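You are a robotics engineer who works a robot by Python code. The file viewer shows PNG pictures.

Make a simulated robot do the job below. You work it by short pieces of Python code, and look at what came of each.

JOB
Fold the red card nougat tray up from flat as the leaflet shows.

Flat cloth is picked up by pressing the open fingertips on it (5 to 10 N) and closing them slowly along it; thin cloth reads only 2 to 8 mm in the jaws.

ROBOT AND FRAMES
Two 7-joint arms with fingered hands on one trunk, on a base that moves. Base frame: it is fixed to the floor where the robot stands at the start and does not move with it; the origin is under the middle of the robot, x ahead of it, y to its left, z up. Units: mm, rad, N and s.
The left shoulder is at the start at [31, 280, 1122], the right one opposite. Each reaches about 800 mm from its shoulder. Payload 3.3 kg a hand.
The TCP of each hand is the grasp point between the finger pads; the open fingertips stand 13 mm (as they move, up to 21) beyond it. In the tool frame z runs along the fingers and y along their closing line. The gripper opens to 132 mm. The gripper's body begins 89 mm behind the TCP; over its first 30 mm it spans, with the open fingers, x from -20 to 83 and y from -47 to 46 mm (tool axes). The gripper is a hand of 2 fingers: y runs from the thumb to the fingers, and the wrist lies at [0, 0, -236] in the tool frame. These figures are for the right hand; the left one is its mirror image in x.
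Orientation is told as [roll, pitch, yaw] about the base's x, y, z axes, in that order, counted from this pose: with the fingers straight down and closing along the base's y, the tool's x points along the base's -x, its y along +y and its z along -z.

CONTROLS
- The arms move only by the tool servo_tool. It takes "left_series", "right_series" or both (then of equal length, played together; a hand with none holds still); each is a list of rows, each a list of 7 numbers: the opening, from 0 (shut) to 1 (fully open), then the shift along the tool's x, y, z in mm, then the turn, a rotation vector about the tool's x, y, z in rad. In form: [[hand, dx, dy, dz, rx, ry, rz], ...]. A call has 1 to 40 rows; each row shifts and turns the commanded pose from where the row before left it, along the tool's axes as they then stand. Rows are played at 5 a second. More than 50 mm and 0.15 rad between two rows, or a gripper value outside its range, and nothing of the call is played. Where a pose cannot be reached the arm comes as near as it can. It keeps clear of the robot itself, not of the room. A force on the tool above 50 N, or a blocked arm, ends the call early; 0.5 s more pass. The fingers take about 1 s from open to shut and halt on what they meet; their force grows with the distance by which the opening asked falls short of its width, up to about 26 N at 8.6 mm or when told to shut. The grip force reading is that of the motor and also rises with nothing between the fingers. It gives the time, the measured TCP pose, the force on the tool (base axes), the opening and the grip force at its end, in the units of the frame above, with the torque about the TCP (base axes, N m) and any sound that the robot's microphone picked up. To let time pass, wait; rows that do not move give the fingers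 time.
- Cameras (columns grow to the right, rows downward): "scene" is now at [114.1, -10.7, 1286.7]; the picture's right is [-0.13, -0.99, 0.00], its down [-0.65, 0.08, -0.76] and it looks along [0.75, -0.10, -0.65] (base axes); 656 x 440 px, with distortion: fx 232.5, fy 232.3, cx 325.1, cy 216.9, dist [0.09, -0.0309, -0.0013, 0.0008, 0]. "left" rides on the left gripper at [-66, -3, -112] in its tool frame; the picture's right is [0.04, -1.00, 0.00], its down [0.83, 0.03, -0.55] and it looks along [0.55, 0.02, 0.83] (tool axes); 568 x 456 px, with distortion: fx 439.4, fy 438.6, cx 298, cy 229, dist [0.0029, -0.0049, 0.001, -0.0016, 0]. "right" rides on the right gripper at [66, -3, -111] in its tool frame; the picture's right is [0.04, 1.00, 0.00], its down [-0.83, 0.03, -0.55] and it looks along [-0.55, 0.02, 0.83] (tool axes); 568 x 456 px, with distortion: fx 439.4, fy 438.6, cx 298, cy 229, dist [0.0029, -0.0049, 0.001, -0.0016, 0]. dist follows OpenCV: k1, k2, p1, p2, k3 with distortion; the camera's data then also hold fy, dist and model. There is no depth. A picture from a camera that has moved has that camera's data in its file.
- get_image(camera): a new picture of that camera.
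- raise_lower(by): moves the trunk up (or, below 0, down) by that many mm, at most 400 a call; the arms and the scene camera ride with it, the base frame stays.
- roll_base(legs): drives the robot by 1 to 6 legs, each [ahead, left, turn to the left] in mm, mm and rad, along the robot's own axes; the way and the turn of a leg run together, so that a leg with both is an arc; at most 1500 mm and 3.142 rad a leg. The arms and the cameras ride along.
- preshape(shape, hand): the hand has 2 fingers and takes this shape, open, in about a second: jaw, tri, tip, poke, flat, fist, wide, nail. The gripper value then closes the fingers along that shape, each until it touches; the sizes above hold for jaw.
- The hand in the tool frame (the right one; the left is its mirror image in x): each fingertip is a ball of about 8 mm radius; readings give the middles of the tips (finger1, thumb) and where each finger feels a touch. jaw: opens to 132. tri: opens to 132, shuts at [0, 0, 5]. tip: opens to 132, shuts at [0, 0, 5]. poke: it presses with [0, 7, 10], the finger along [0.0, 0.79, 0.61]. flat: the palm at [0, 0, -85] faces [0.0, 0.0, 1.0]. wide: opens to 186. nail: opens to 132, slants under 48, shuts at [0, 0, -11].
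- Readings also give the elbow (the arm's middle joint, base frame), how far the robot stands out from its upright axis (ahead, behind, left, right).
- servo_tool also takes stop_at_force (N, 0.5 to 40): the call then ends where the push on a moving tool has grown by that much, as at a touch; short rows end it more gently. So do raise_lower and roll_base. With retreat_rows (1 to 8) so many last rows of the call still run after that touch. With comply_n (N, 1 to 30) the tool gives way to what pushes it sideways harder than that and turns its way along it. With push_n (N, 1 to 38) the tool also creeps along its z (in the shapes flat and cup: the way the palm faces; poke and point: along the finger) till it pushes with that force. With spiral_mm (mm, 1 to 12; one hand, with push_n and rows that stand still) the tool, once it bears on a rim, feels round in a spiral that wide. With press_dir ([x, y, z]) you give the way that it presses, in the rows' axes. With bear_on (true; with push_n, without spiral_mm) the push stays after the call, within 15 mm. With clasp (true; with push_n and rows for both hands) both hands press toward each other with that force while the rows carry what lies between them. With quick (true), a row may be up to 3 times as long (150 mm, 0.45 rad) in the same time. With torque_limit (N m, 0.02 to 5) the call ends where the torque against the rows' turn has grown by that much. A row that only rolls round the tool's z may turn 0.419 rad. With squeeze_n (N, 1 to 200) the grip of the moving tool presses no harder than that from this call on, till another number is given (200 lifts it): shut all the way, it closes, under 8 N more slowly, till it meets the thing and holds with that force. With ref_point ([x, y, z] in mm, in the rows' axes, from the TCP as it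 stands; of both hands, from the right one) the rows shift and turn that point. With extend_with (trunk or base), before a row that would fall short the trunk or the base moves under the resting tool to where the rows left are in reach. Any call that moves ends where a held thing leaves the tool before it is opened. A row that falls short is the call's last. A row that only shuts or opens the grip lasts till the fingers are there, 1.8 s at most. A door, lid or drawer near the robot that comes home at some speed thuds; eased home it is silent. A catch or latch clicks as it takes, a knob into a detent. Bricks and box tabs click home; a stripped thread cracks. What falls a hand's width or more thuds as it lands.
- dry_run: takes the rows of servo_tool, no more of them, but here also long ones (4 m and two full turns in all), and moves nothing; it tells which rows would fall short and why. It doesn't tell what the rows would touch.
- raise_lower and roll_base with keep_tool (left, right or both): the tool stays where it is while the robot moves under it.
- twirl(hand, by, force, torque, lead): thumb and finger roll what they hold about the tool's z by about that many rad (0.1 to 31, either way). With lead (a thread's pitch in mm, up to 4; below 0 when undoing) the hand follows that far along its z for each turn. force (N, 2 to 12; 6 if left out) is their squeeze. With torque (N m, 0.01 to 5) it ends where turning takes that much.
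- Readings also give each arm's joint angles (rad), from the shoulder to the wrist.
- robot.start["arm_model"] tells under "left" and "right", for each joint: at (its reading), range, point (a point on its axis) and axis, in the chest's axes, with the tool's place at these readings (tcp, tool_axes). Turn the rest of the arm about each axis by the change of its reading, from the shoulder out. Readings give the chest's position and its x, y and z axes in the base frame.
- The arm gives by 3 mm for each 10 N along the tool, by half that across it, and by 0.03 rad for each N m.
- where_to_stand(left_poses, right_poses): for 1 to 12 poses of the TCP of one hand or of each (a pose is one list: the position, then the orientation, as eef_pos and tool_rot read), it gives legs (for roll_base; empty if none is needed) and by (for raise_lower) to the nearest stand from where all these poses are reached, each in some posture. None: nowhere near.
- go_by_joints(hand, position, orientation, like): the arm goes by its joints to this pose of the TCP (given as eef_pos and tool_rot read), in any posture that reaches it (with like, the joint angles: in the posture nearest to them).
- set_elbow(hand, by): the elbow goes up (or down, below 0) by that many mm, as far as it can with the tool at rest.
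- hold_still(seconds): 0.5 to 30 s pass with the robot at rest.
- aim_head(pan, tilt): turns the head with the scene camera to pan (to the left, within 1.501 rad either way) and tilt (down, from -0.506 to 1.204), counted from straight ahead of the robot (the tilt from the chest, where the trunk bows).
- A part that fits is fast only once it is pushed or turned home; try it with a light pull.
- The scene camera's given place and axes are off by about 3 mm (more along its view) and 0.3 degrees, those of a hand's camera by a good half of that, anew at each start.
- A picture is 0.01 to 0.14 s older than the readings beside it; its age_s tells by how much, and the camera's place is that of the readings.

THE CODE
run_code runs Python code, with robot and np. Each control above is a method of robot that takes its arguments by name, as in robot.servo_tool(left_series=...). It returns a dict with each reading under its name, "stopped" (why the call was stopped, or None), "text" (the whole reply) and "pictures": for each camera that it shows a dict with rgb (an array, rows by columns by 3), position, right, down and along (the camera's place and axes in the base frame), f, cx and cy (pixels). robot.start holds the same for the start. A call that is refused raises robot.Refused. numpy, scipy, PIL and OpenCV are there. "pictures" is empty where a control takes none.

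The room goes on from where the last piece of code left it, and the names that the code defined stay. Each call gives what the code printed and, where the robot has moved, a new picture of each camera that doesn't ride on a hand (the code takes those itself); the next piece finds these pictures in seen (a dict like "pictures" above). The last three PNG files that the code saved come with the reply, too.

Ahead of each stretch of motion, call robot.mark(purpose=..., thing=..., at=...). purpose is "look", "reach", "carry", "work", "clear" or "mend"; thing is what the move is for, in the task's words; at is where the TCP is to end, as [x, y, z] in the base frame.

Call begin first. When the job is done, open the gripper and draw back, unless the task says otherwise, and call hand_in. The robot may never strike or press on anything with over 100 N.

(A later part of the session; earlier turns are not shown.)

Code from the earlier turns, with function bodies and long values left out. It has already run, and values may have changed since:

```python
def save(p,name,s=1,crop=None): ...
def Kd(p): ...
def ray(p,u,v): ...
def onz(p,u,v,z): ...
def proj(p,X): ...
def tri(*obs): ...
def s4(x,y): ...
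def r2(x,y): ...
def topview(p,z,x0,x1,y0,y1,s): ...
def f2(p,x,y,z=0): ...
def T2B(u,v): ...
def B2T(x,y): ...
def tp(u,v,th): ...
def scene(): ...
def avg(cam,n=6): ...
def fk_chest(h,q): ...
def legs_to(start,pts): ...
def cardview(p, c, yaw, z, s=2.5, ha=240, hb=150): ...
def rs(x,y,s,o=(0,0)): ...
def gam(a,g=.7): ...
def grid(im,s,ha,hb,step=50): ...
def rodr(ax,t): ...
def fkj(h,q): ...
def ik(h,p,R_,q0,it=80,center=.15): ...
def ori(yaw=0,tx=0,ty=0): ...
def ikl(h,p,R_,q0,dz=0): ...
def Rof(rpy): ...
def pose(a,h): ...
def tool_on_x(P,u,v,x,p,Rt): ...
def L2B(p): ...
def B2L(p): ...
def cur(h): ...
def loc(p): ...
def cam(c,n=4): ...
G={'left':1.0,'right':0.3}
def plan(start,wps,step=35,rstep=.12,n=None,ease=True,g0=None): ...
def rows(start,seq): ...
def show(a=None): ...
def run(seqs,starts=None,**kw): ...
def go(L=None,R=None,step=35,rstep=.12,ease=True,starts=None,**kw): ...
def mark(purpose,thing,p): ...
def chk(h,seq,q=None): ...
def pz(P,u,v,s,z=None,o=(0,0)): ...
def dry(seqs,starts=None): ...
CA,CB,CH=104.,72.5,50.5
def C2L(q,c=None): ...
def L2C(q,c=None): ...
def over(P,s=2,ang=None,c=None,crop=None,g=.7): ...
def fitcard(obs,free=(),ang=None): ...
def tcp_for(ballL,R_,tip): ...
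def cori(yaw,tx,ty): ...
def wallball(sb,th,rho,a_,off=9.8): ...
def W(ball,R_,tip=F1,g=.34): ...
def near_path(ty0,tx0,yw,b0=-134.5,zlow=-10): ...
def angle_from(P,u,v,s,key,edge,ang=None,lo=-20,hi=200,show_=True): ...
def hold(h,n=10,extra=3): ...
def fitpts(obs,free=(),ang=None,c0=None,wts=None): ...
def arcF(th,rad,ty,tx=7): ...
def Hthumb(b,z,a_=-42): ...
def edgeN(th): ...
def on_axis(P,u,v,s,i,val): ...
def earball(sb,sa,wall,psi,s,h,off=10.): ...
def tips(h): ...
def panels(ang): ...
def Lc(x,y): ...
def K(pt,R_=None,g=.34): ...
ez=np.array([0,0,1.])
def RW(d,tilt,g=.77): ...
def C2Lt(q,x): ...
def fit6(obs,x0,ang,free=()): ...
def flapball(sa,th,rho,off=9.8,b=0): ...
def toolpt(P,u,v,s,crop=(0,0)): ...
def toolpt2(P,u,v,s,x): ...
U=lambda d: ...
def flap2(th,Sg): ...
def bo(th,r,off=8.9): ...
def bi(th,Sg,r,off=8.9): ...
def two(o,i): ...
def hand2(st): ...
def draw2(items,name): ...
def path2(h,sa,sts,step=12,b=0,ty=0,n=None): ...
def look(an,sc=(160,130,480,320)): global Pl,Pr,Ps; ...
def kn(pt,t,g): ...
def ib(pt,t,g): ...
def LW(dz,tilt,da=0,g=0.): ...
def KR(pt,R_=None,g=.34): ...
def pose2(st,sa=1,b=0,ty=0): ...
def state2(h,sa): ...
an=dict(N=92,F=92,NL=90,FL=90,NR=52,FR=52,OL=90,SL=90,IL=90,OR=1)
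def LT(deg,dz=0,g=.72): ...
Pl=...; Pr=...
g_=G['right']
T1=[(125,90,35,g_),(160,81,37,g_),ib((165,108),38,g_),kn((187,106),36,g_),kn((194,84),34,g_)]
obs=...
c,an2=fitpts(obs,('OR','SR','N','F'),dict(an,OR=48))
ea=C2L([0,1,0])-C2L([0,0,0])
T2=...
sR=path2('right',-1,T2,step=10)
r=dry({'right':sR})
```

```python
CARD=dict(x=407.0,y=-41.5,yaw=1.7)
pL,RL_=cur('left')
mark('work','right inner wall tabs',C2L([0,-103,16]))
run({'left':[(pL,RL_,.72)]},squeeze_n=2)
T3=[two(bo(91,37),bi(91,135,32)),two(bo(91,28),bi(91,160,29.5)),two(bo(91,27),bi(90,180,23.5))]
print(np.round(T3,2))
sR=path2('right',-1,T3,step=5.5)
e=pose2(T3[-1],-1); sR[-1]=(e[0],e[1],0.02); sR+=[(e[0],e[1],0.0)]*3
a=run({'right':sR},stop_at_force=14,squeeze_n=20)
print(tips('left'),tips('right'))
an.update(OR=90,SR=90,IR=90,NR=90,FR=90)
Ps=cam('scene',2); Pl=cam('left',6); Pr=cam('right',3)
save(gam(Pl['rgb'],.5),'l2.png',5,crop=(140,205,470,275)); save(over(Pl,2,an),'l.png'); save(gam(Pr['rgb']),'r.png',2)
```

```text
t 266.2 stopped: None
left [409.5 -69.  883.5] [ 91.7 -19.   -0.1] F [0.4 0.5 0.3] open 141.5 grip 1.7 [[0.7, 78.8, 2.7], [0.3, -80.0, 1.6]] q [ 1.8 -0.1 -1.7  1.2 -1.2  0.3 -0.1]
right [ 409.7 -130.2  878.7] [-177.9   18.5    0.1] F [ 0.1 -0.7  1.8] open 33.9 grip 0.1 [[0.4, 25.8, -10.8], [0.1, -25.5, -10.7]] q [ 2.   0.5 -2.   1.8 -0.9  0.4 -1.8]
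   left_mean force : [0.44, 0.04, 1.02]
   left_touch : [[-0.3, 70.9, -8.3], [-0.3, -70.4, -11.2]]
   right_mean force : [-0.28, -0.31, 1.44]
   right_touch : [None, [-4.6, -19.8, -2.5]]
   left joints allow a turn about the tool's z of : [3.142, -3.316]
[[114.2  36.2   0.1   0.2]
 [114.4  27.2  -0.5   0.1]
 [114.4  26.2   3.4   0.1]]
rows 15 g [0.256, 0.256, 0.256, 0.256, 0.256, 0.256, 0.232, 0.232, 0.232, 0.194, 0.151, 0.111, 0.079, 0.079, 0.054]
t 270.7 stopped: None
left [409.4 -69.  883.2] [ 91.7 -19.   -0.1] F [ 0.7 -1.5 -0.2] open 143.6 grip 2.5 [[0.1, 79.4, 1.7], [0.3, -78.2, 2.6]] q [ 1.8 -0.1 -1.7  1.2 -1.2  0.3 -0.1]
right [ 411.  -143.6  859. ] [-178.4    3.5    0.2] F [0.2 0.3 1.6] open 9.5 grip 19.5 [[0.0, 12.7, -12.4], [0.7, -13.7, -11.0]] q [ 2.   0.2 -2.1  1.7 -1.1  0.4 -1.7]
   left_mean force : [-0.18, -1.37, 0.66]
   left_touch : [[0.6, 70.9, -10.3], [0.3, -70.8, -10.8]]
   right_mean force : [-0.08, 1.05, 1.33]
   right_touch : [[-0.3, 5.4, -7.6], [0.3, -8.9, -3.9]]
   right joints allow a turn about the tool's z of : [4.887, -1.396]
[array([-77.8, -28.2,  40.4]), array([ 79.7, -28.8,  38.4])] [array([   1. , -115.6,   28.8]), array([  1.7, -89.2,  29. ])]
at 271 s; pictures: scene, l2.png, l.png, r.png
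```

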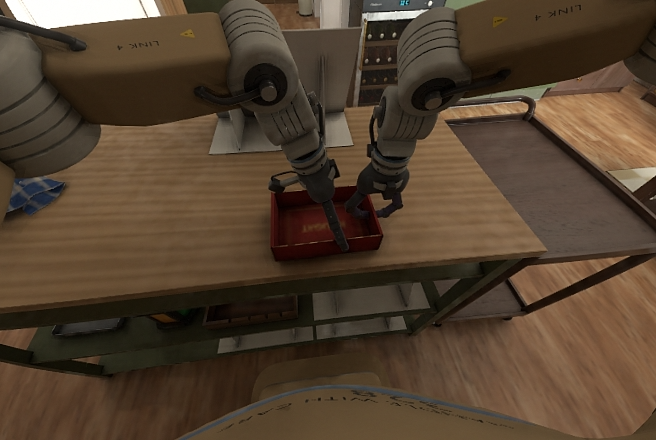

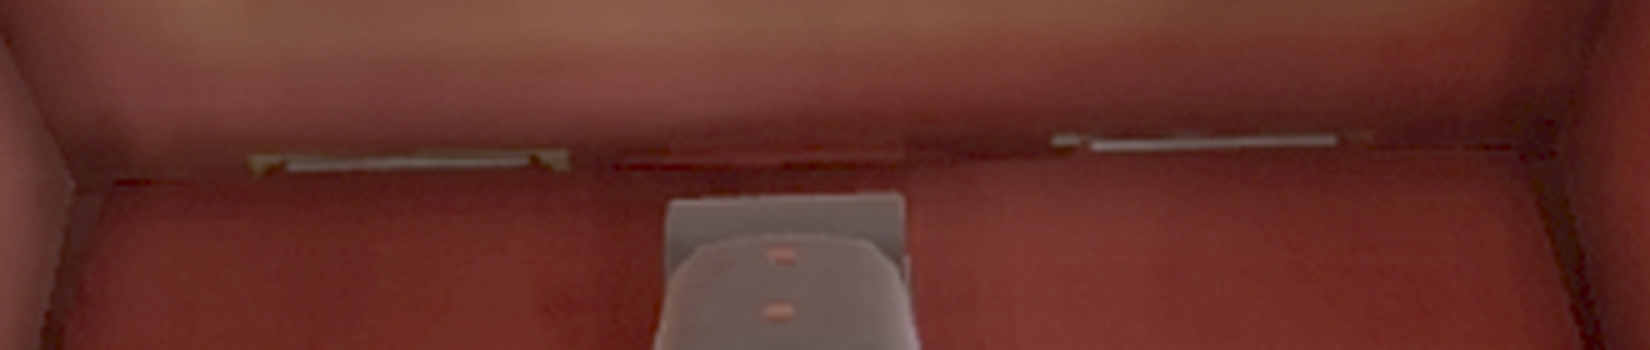

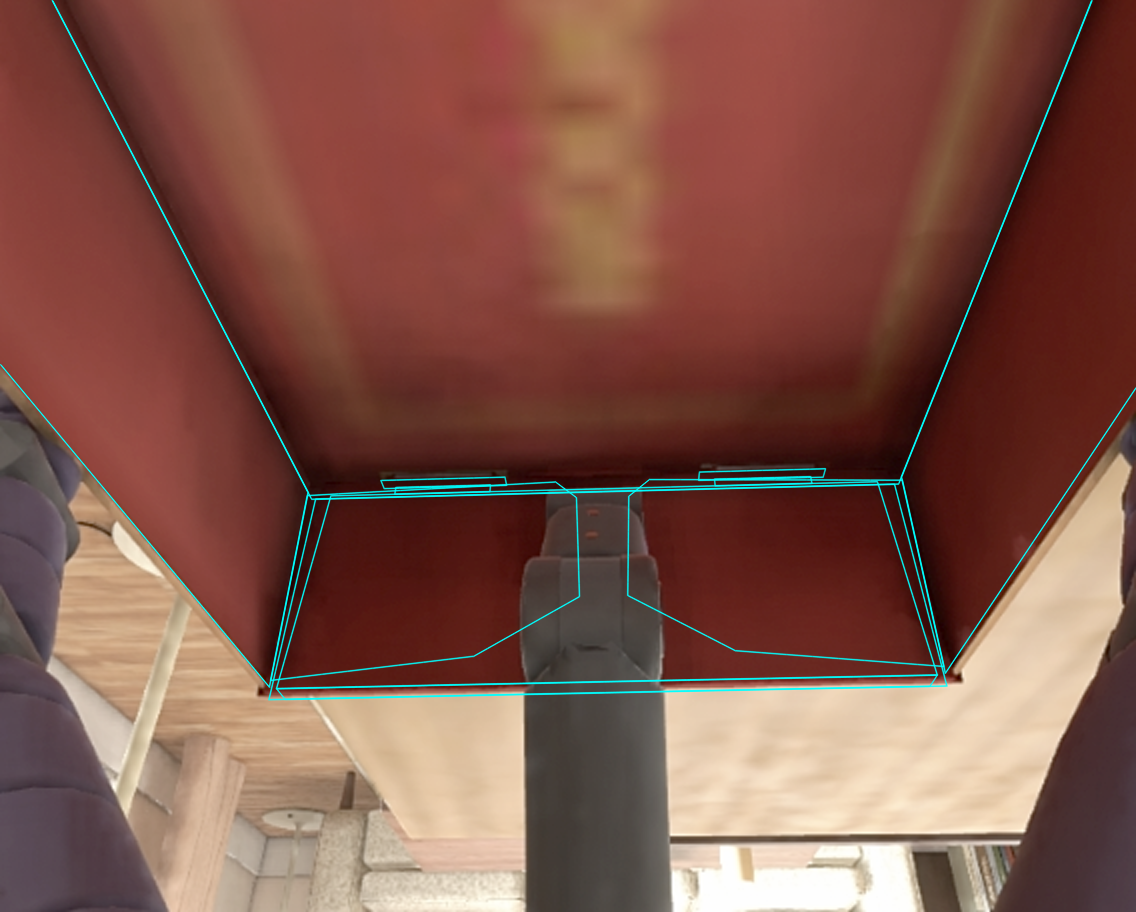

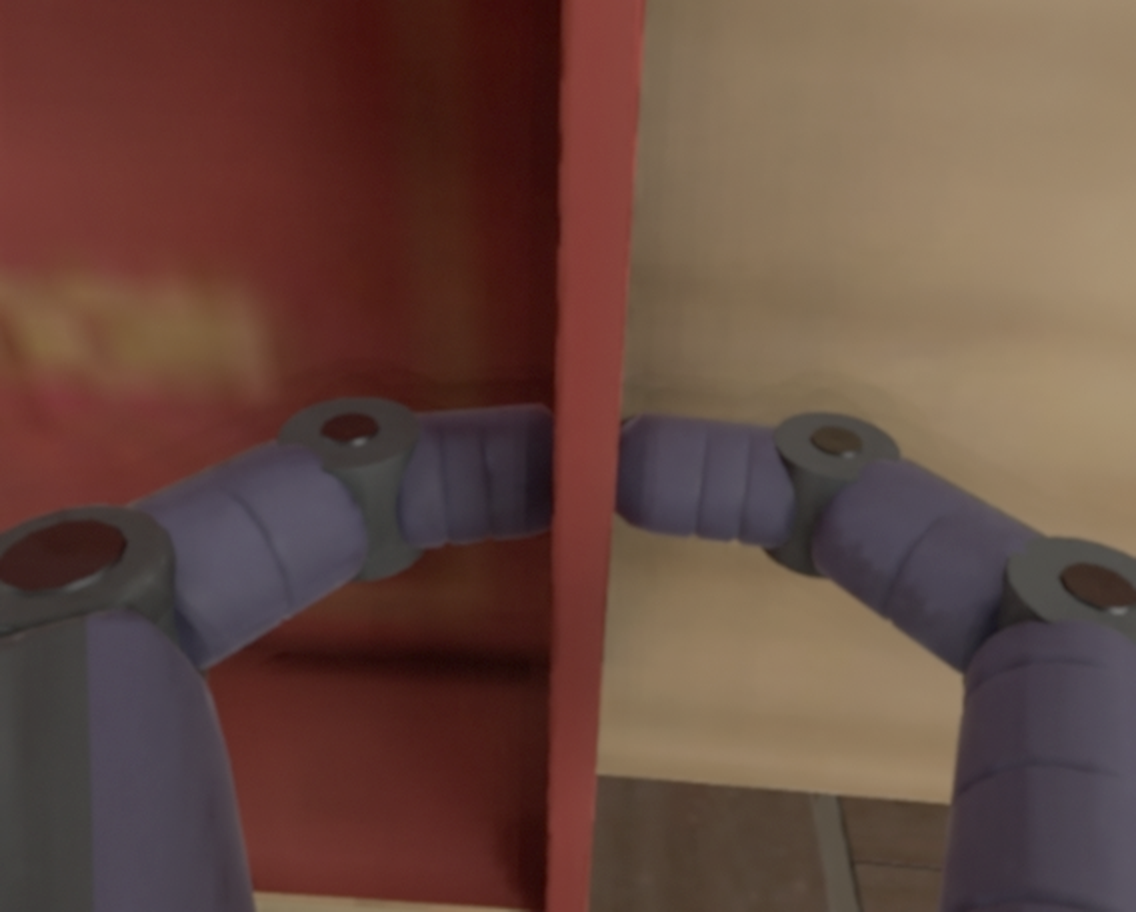

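```python
pR,RR=cur('right')
a=run({'right':[(pR,RR,0.)]*7},push_n=18,squeeze_n=12,press_dir=[float(x) for x in RR.T@[0,0,-1.]])
print(tips('left'),tips('right'))
Ps=cam('scene',2); Pl=cam('left',6); Pr=cam('right',3)
save(gam(Pl['rgb'],.5),'l2.png',5,crop=(140,205,470,275)); save(gam(Pl['rgb']),'l.png',2); save(gam(Pr['rgb']),'r.png',2)
```

```text
t 273.1 stopped: None
left [408.9 -67.4 884.1] [ 91.8 -19.2  -0.1] F [1.  1.  0.4] open 143.5 grip 1.4 [[0.1, 79.4, 1.7], [0.2, -79.5, 2.5]] q [ 1.8 -0.1 -1.7  1.2 -1.2  0.3 -0.1]
right [ 410.  -142.3  849. ] [-178.5    3.4    0.1] F [-0.3 -1.5 12.1] open 7.3 grip 12.3 [[0.7, 8.9, -13.1], [0.2, -8.5, -13.7]] q [ 2.   0.2 -2.1  1.7 -1.1  0.4 -1.7]
   left_mean force : [0.61, 1.08, 0.76]
   left_touch : [[-0.2, 71.4, -10.0], [0.3, -71.3, -11.3]]
   right_mean force : [-1.35, -1.3, 11.36]
   right_touch : [[-0.2, 3.3, -6.5], [-0.3, -3.1, -12.8]]
   right joints allow a turn about the tool's z of : [4.887, -1.396]
   heard : click, click
[array([-78.2, -26.6,  41.4]), array([ 80.7, -26.9,  39.3])] [array([   0.6, -110.5,   19.8]), array([  0.2, -93.2,  21.4])]
at 273 s; pictures: scene, l2.png, l.png, r.png
```

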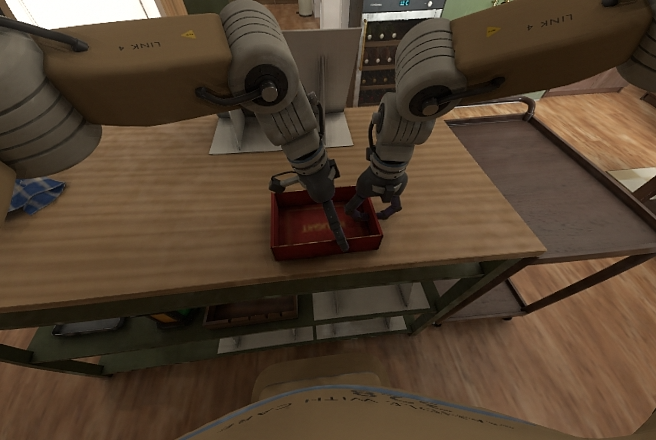

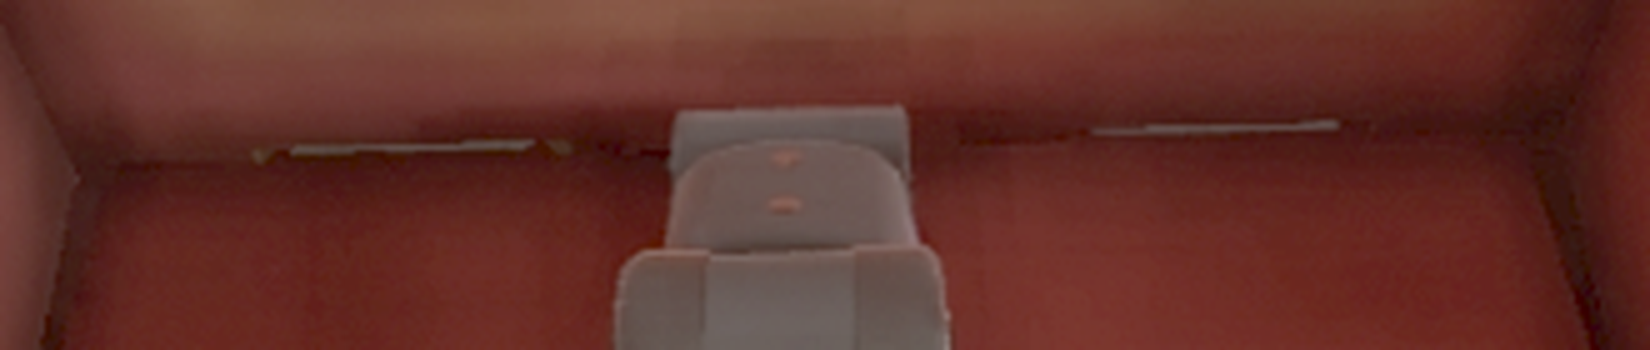

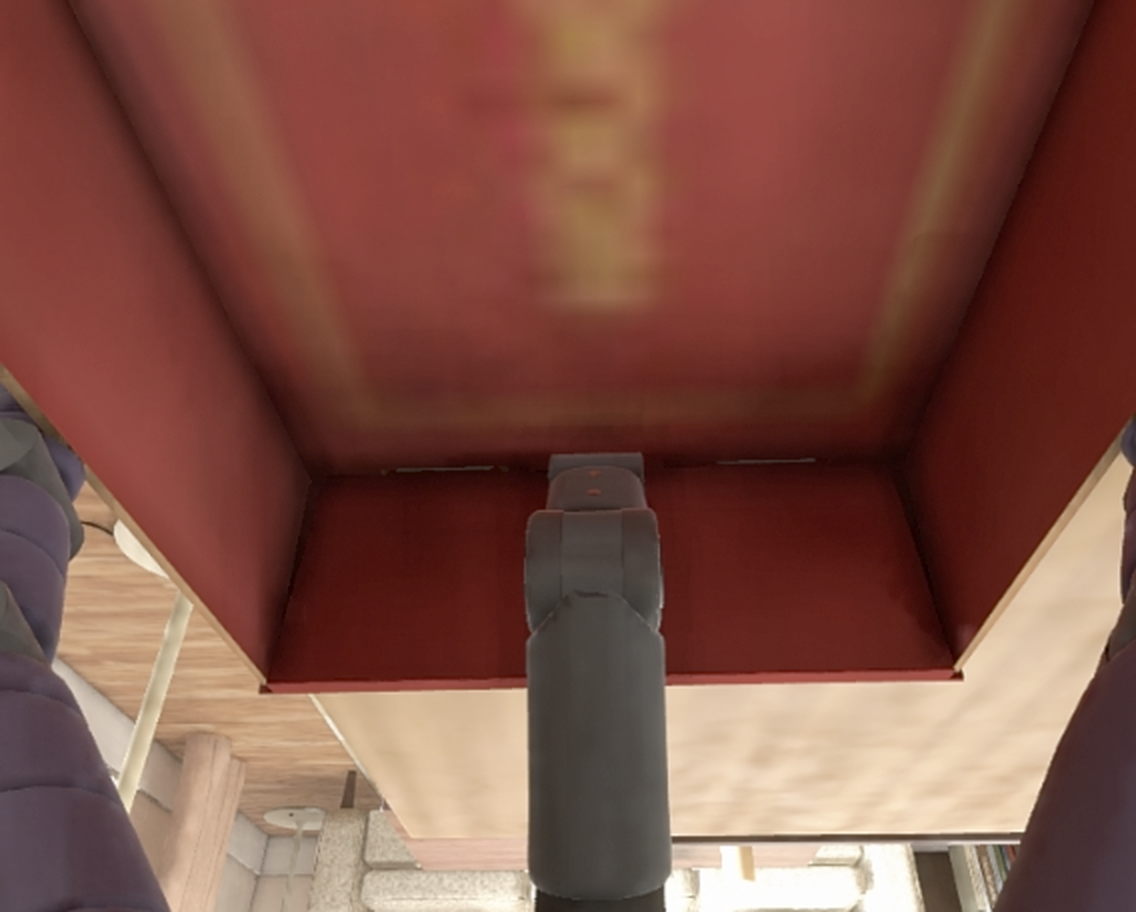

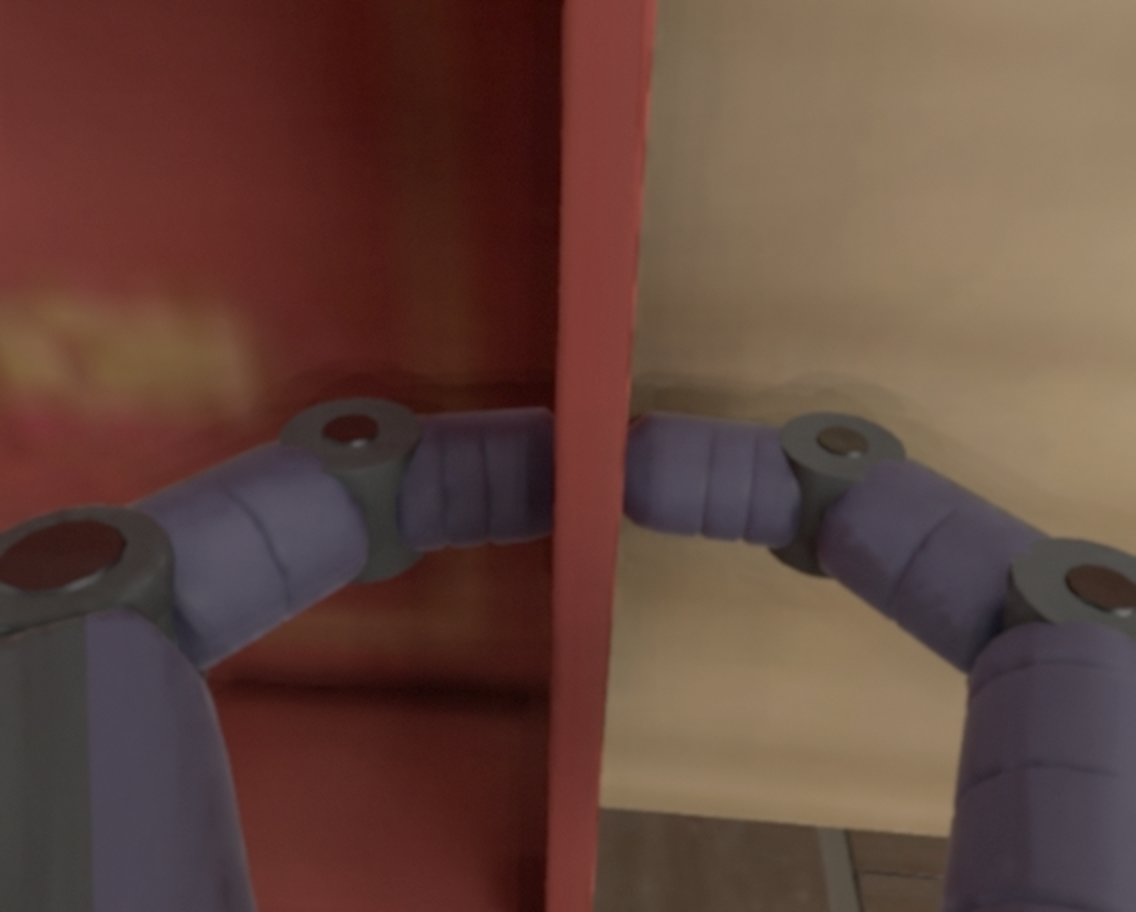

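```python
pL,RL_=cur('left');pR,RR=cur('right')
wR=[(pR+ez*2,RR,.22),(pR+ez*30,RR,.28),(pR+ez*68-ea*4,RR,.3),(pR+ez*90-ea*25,cori(180,8,0),.45)]
wL=[(pL+ez*1,RL_,.92),(pL+ez*22+ea*7,RL_,.95),(pL+ez*55+ea*28,RL_,.95)]
sR=plan(cur('right'),wR,n=12,g0=0.);sL=plan(cur('left'),wL,n=12,g0=.72)
print([(round(s[2],2),round(L2C(s[0])[2])) for s in sR],[(round(s[2],2),round(L2C(s[0])[2])) for s in sL])
mark('clear','nougat tray',sR[-1][0])
a=run({'left':sL,'right':sR})
an=dict(N=91,F=91,NL=90,FL=90,NR=90,FR=90,OL=90,SL=90,IL=90,OR=90,SR=90,IR=90)
Ps=cam('scene',6); Pl=cam('left',6); Pr=cam('right',4)
save(gam(Ps['rgb']),'s.png',7,crop=(250,165,410,280)); save(gam(Pl['rgb']),'l.png',2); save(gam(Pr['rgb']),'r.png',2)
```

```text
[(0.02, 7), (0.07, 7), (0.14, 8), (0.2, 9), (0.24, 14), (0.28, 34), (0.29, 51), (0.29, 67), (0.31, 80), (0.37, 90), (0.43, 96), (0.45, 97)] [(0.73, 42), (0.78, 42), (0.83, 42), (0.88, 43), (0.91, 43), (0.93, 47), (0.95, 61), (0.95, 71), (0.95, 81), (0.95, 90), (0.95, 95), (0.95, 97)]
t 277.0 stopped: None
left [409.6 -41.5 938. ] [ 91.8 -19.2  -0.1] F [ 0.1 -0.4 -0.7] open 177.5 grip 0.1 [[-0.5, 96.8, -8.7], [-0.1, -96.9, -11.6]] q [ 2.  -0.  -1.6  1.3 -1.2  0.4 -0.1]
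right [ 411.  -167.3  934.2] [-178.4    7.8    0.3] F [0.2 0.1 0.1] open 57.8 grip 0.0 [[0.1, 37.9, -2.9], [0.1, -37.3, -5.4]] q [ 2.2  0.4 -2.   1.7 -1.1  0.5 -1.8]
   left joints allow a turn about the tool's z of : [3.491, -3.142]
   right joints allow a turn about the tool's z of : [4.887, -1.396]
at 277 s; pictures: scene, s.png, l.png, r.png
```

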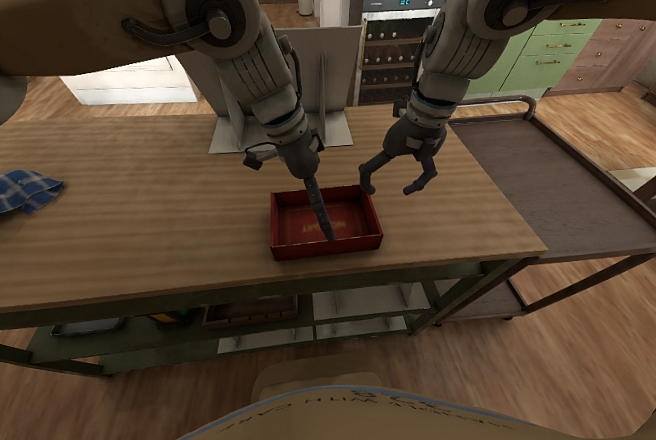

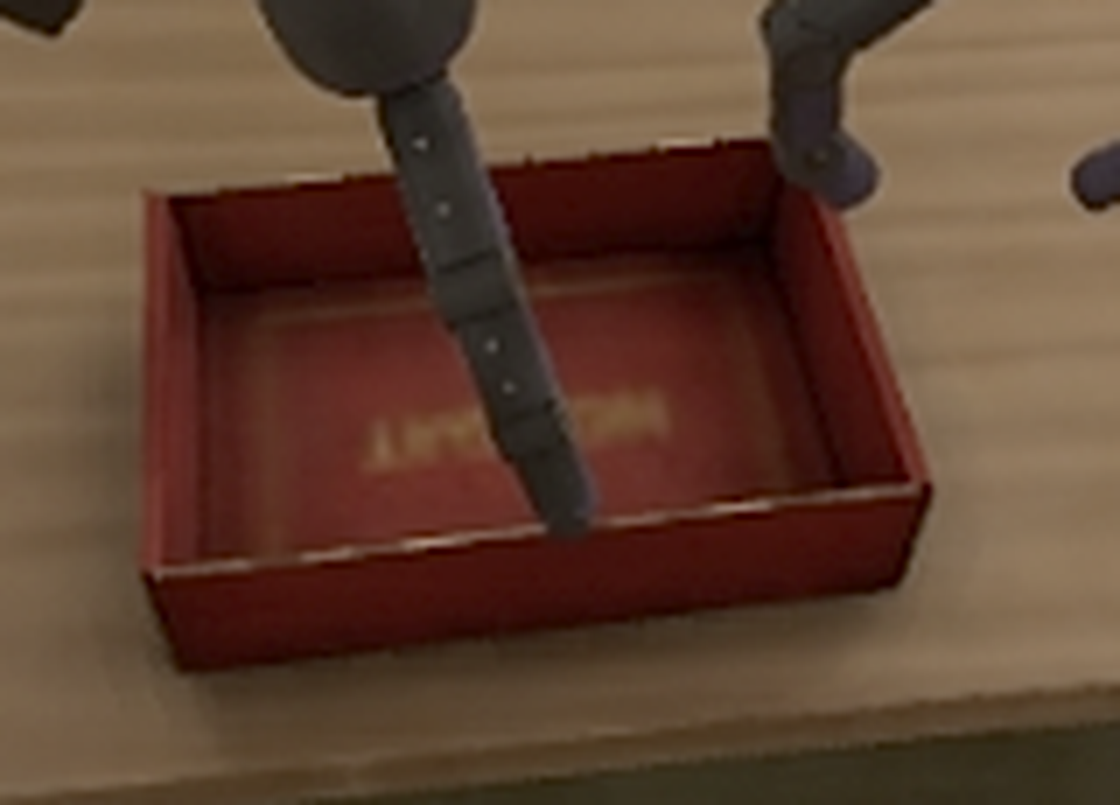

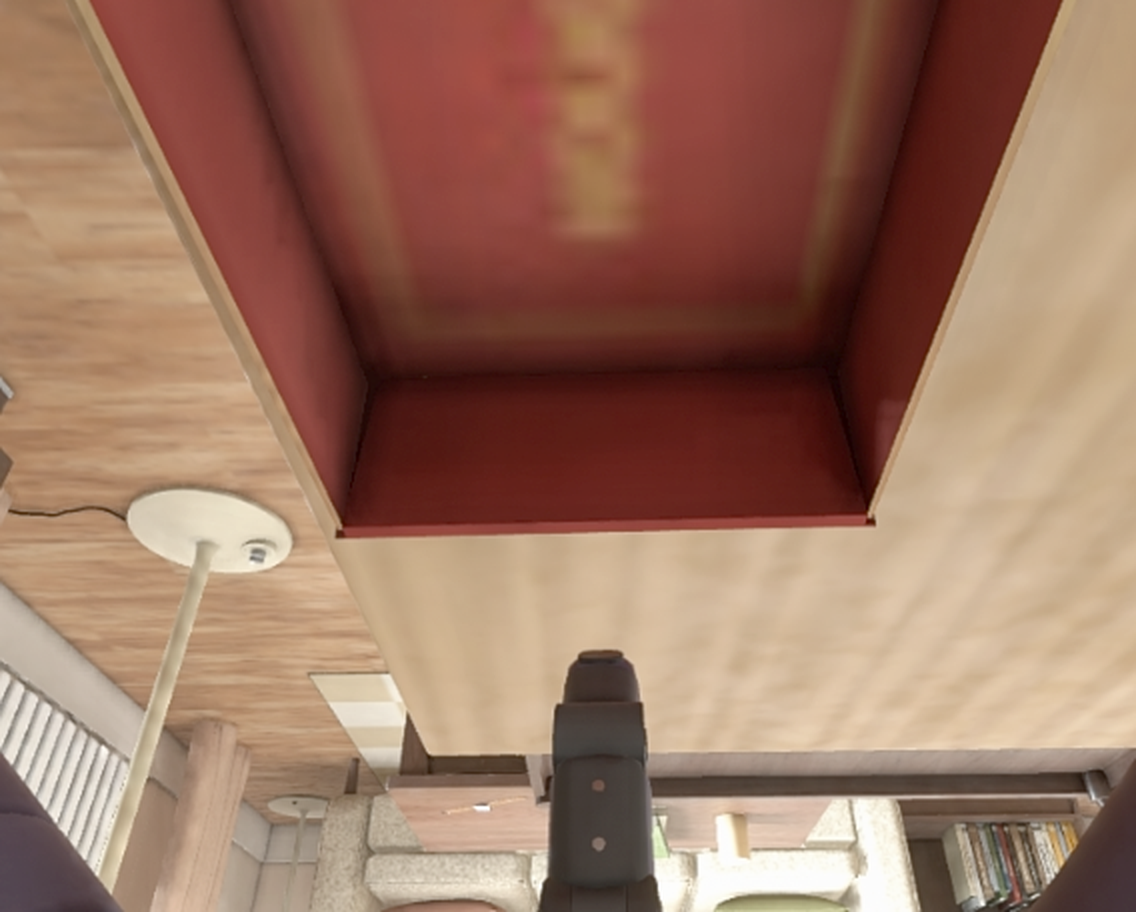

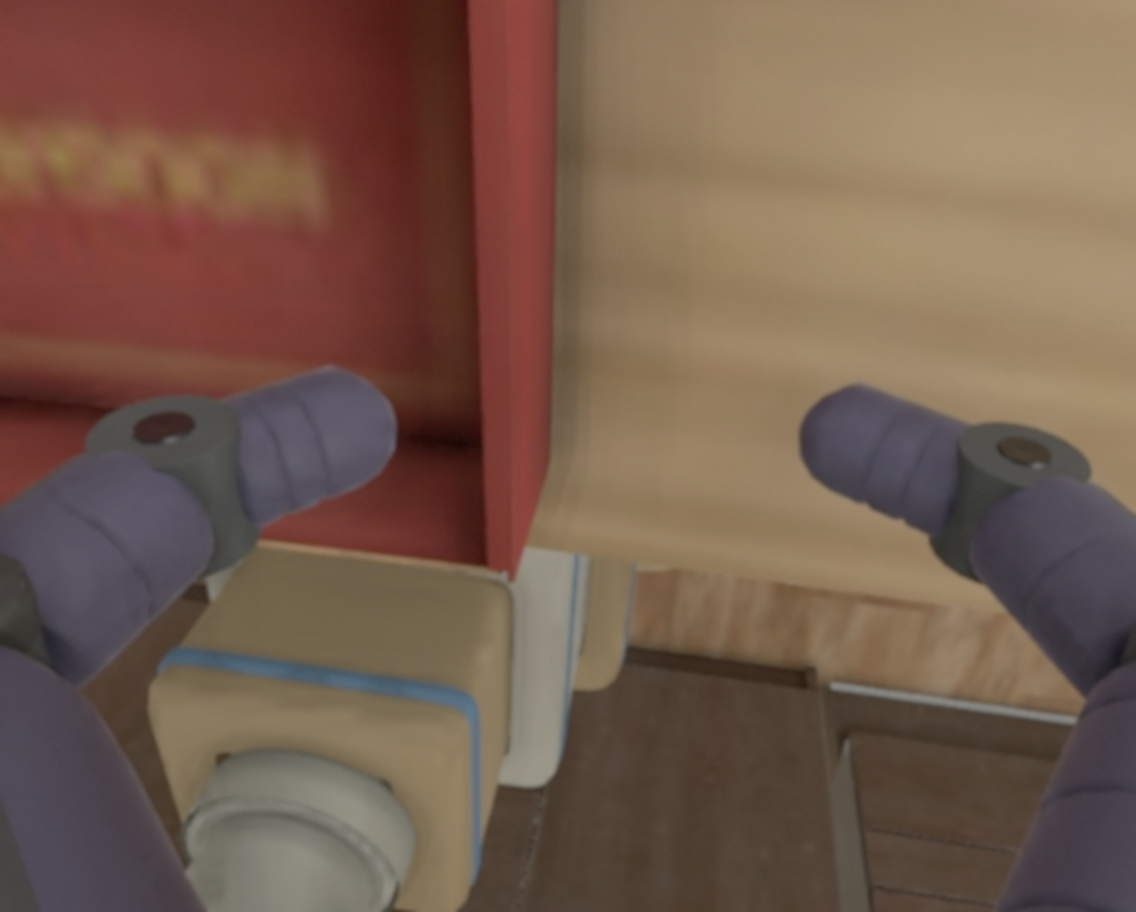

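```python
obs=[(Pl,340,530,2,('N',3)),(Pl,873,515,2,('F',3)),(Pl,336,538,2,('OR',3)),(Pl,876,526,2,('OR',2)),(Pl,366,377,2,[-CB,-100,0]),(Pl,838,366,2,[CB,-100,0])]
c,an2=fitpts(obs,('OR','N','F'),an)
pL,RL_=cur('left');pR,RR=cur('right')
wL=[(pL+ez*35+ea*60,cori(80,-17,0),.95),(np.array([380,170,1000.]),cori(60,-10,0),.95)]
wR=[(pR+ez*35-ea*35,cori(172,9,0),.75),(np.array([385,-290,1000.]),cori(155,10,0),1.)]
sL=plan(cur('left'),wL,n=10,g0=G['left']);sR=plan(cur('right'),wR,n=10,g0=G['right'])
r=dry({'left':sL,'right':sR})
if 'every row is in reach' in r['text']:
    mark('clear','nougat tray',sR[-1][0])
    a=run({'left':sL,'right':sR})
Ps=cam('scene',10)
save(gam(Ps['rgb']),'s.png',8,crop=(255,170,400,275)); save(Ps['rgb'],'s2.png',2)
```

```text
fit [406.6 -38.8   1.5  90.7  91.6  90.7] res mm [-0.  -0.9 -0.  -0.2  1.  -0.5 -1.5 -0.6 -1.4  1.3  1.9  0.6]
DRY every row is in reach
left fingertips at the last pose, as now bent (base frame): [[615.0, 371.0, 1001.0], [741.0, 224.0, 1019.0]]
right fingertips at the last pose, as now bent (base frame): [[485.0, -161.0, 997.0], [538.0, -109.0, 1011.0]]
t 280.3 stopped: None
left [378.8 169.3 999.4] [ 61.7 -10.   -0.2] F [-0.7  0.8  0.3] open 177.5 grip 0.0 [[-0.5, 96.8, -8.7], [-0.1, -96.9, -11.6]] q [ 2.4  0.5 -1.9  1.8 -1.2  0.7 -0.7]
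right [ 383.5 -290.3 1000.3] [156.7  10.2   0.3] F [-0.7  0.2  0.2] open 131.9 grip 0.0 [[0.2, 74.0, 4.9], [0.3, -75.1, 5.4]] q [ 2.5  0.7 -2.2  1.8 -1.3  0.7 -1.7]
   left joints allow a turn about the tool's z of : [2.443, -3.665]
   right joints allow a turn about the tool's z of : [4.712, -1.396]
at 280 s; pictures: scene, s.png, s2.png
```

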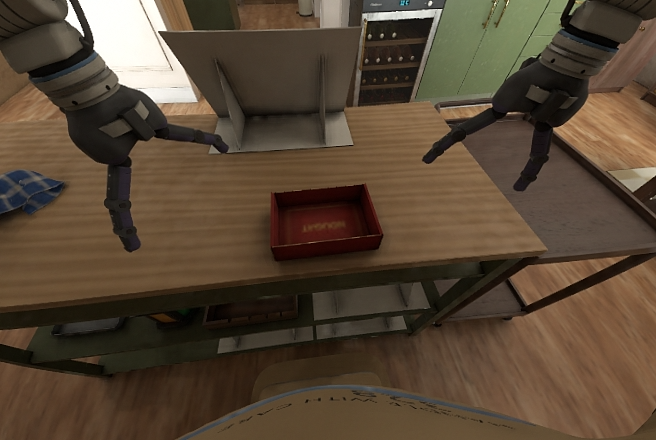

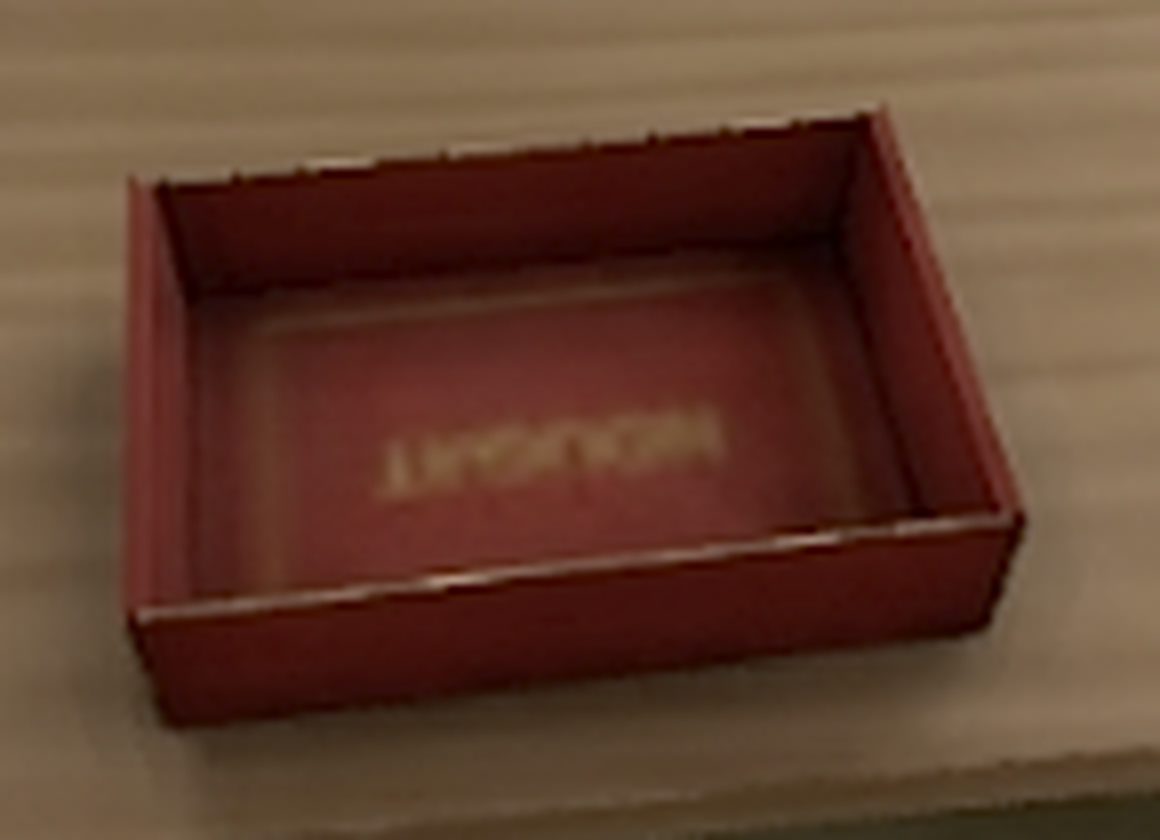

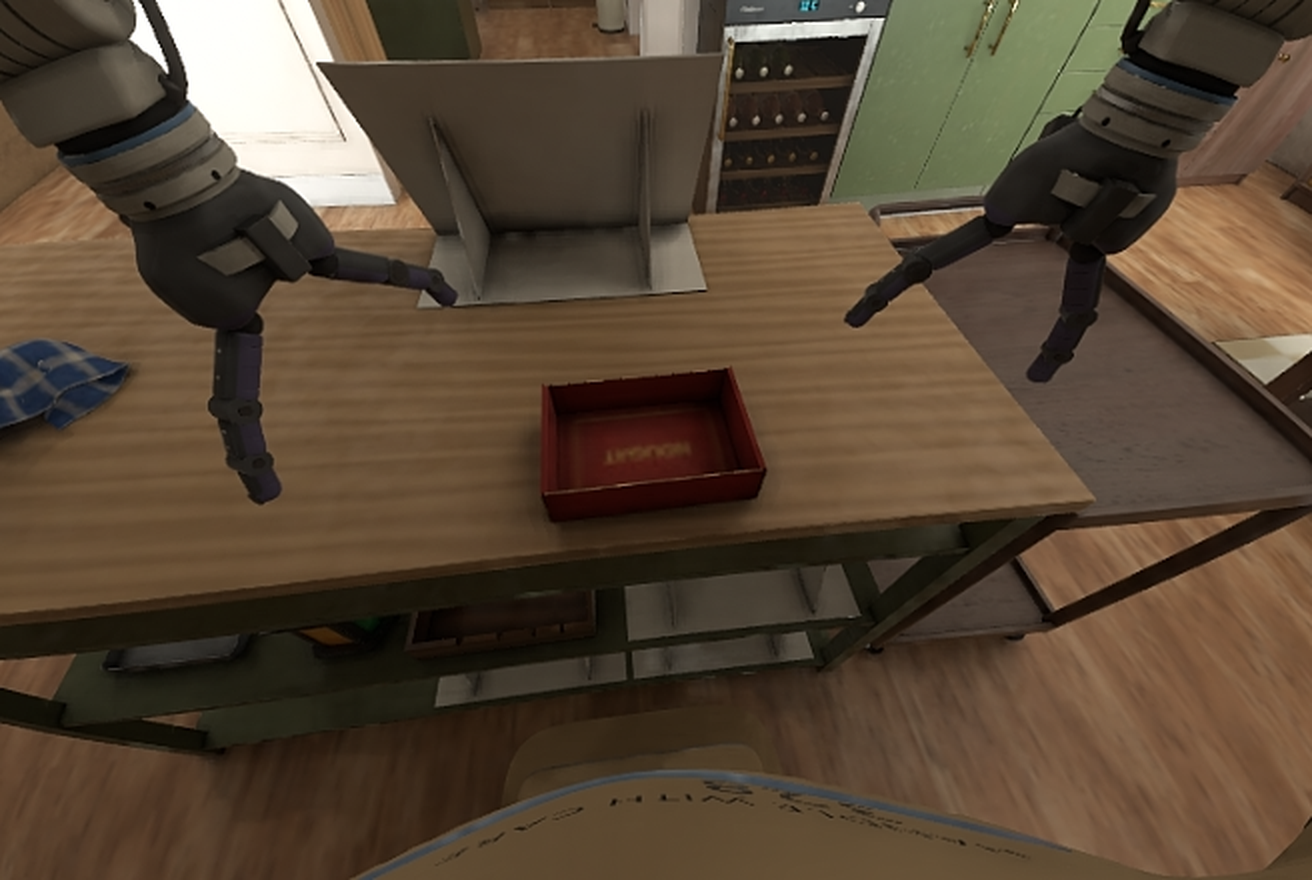

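Request:
hand_in()

```text
Handed in.
```

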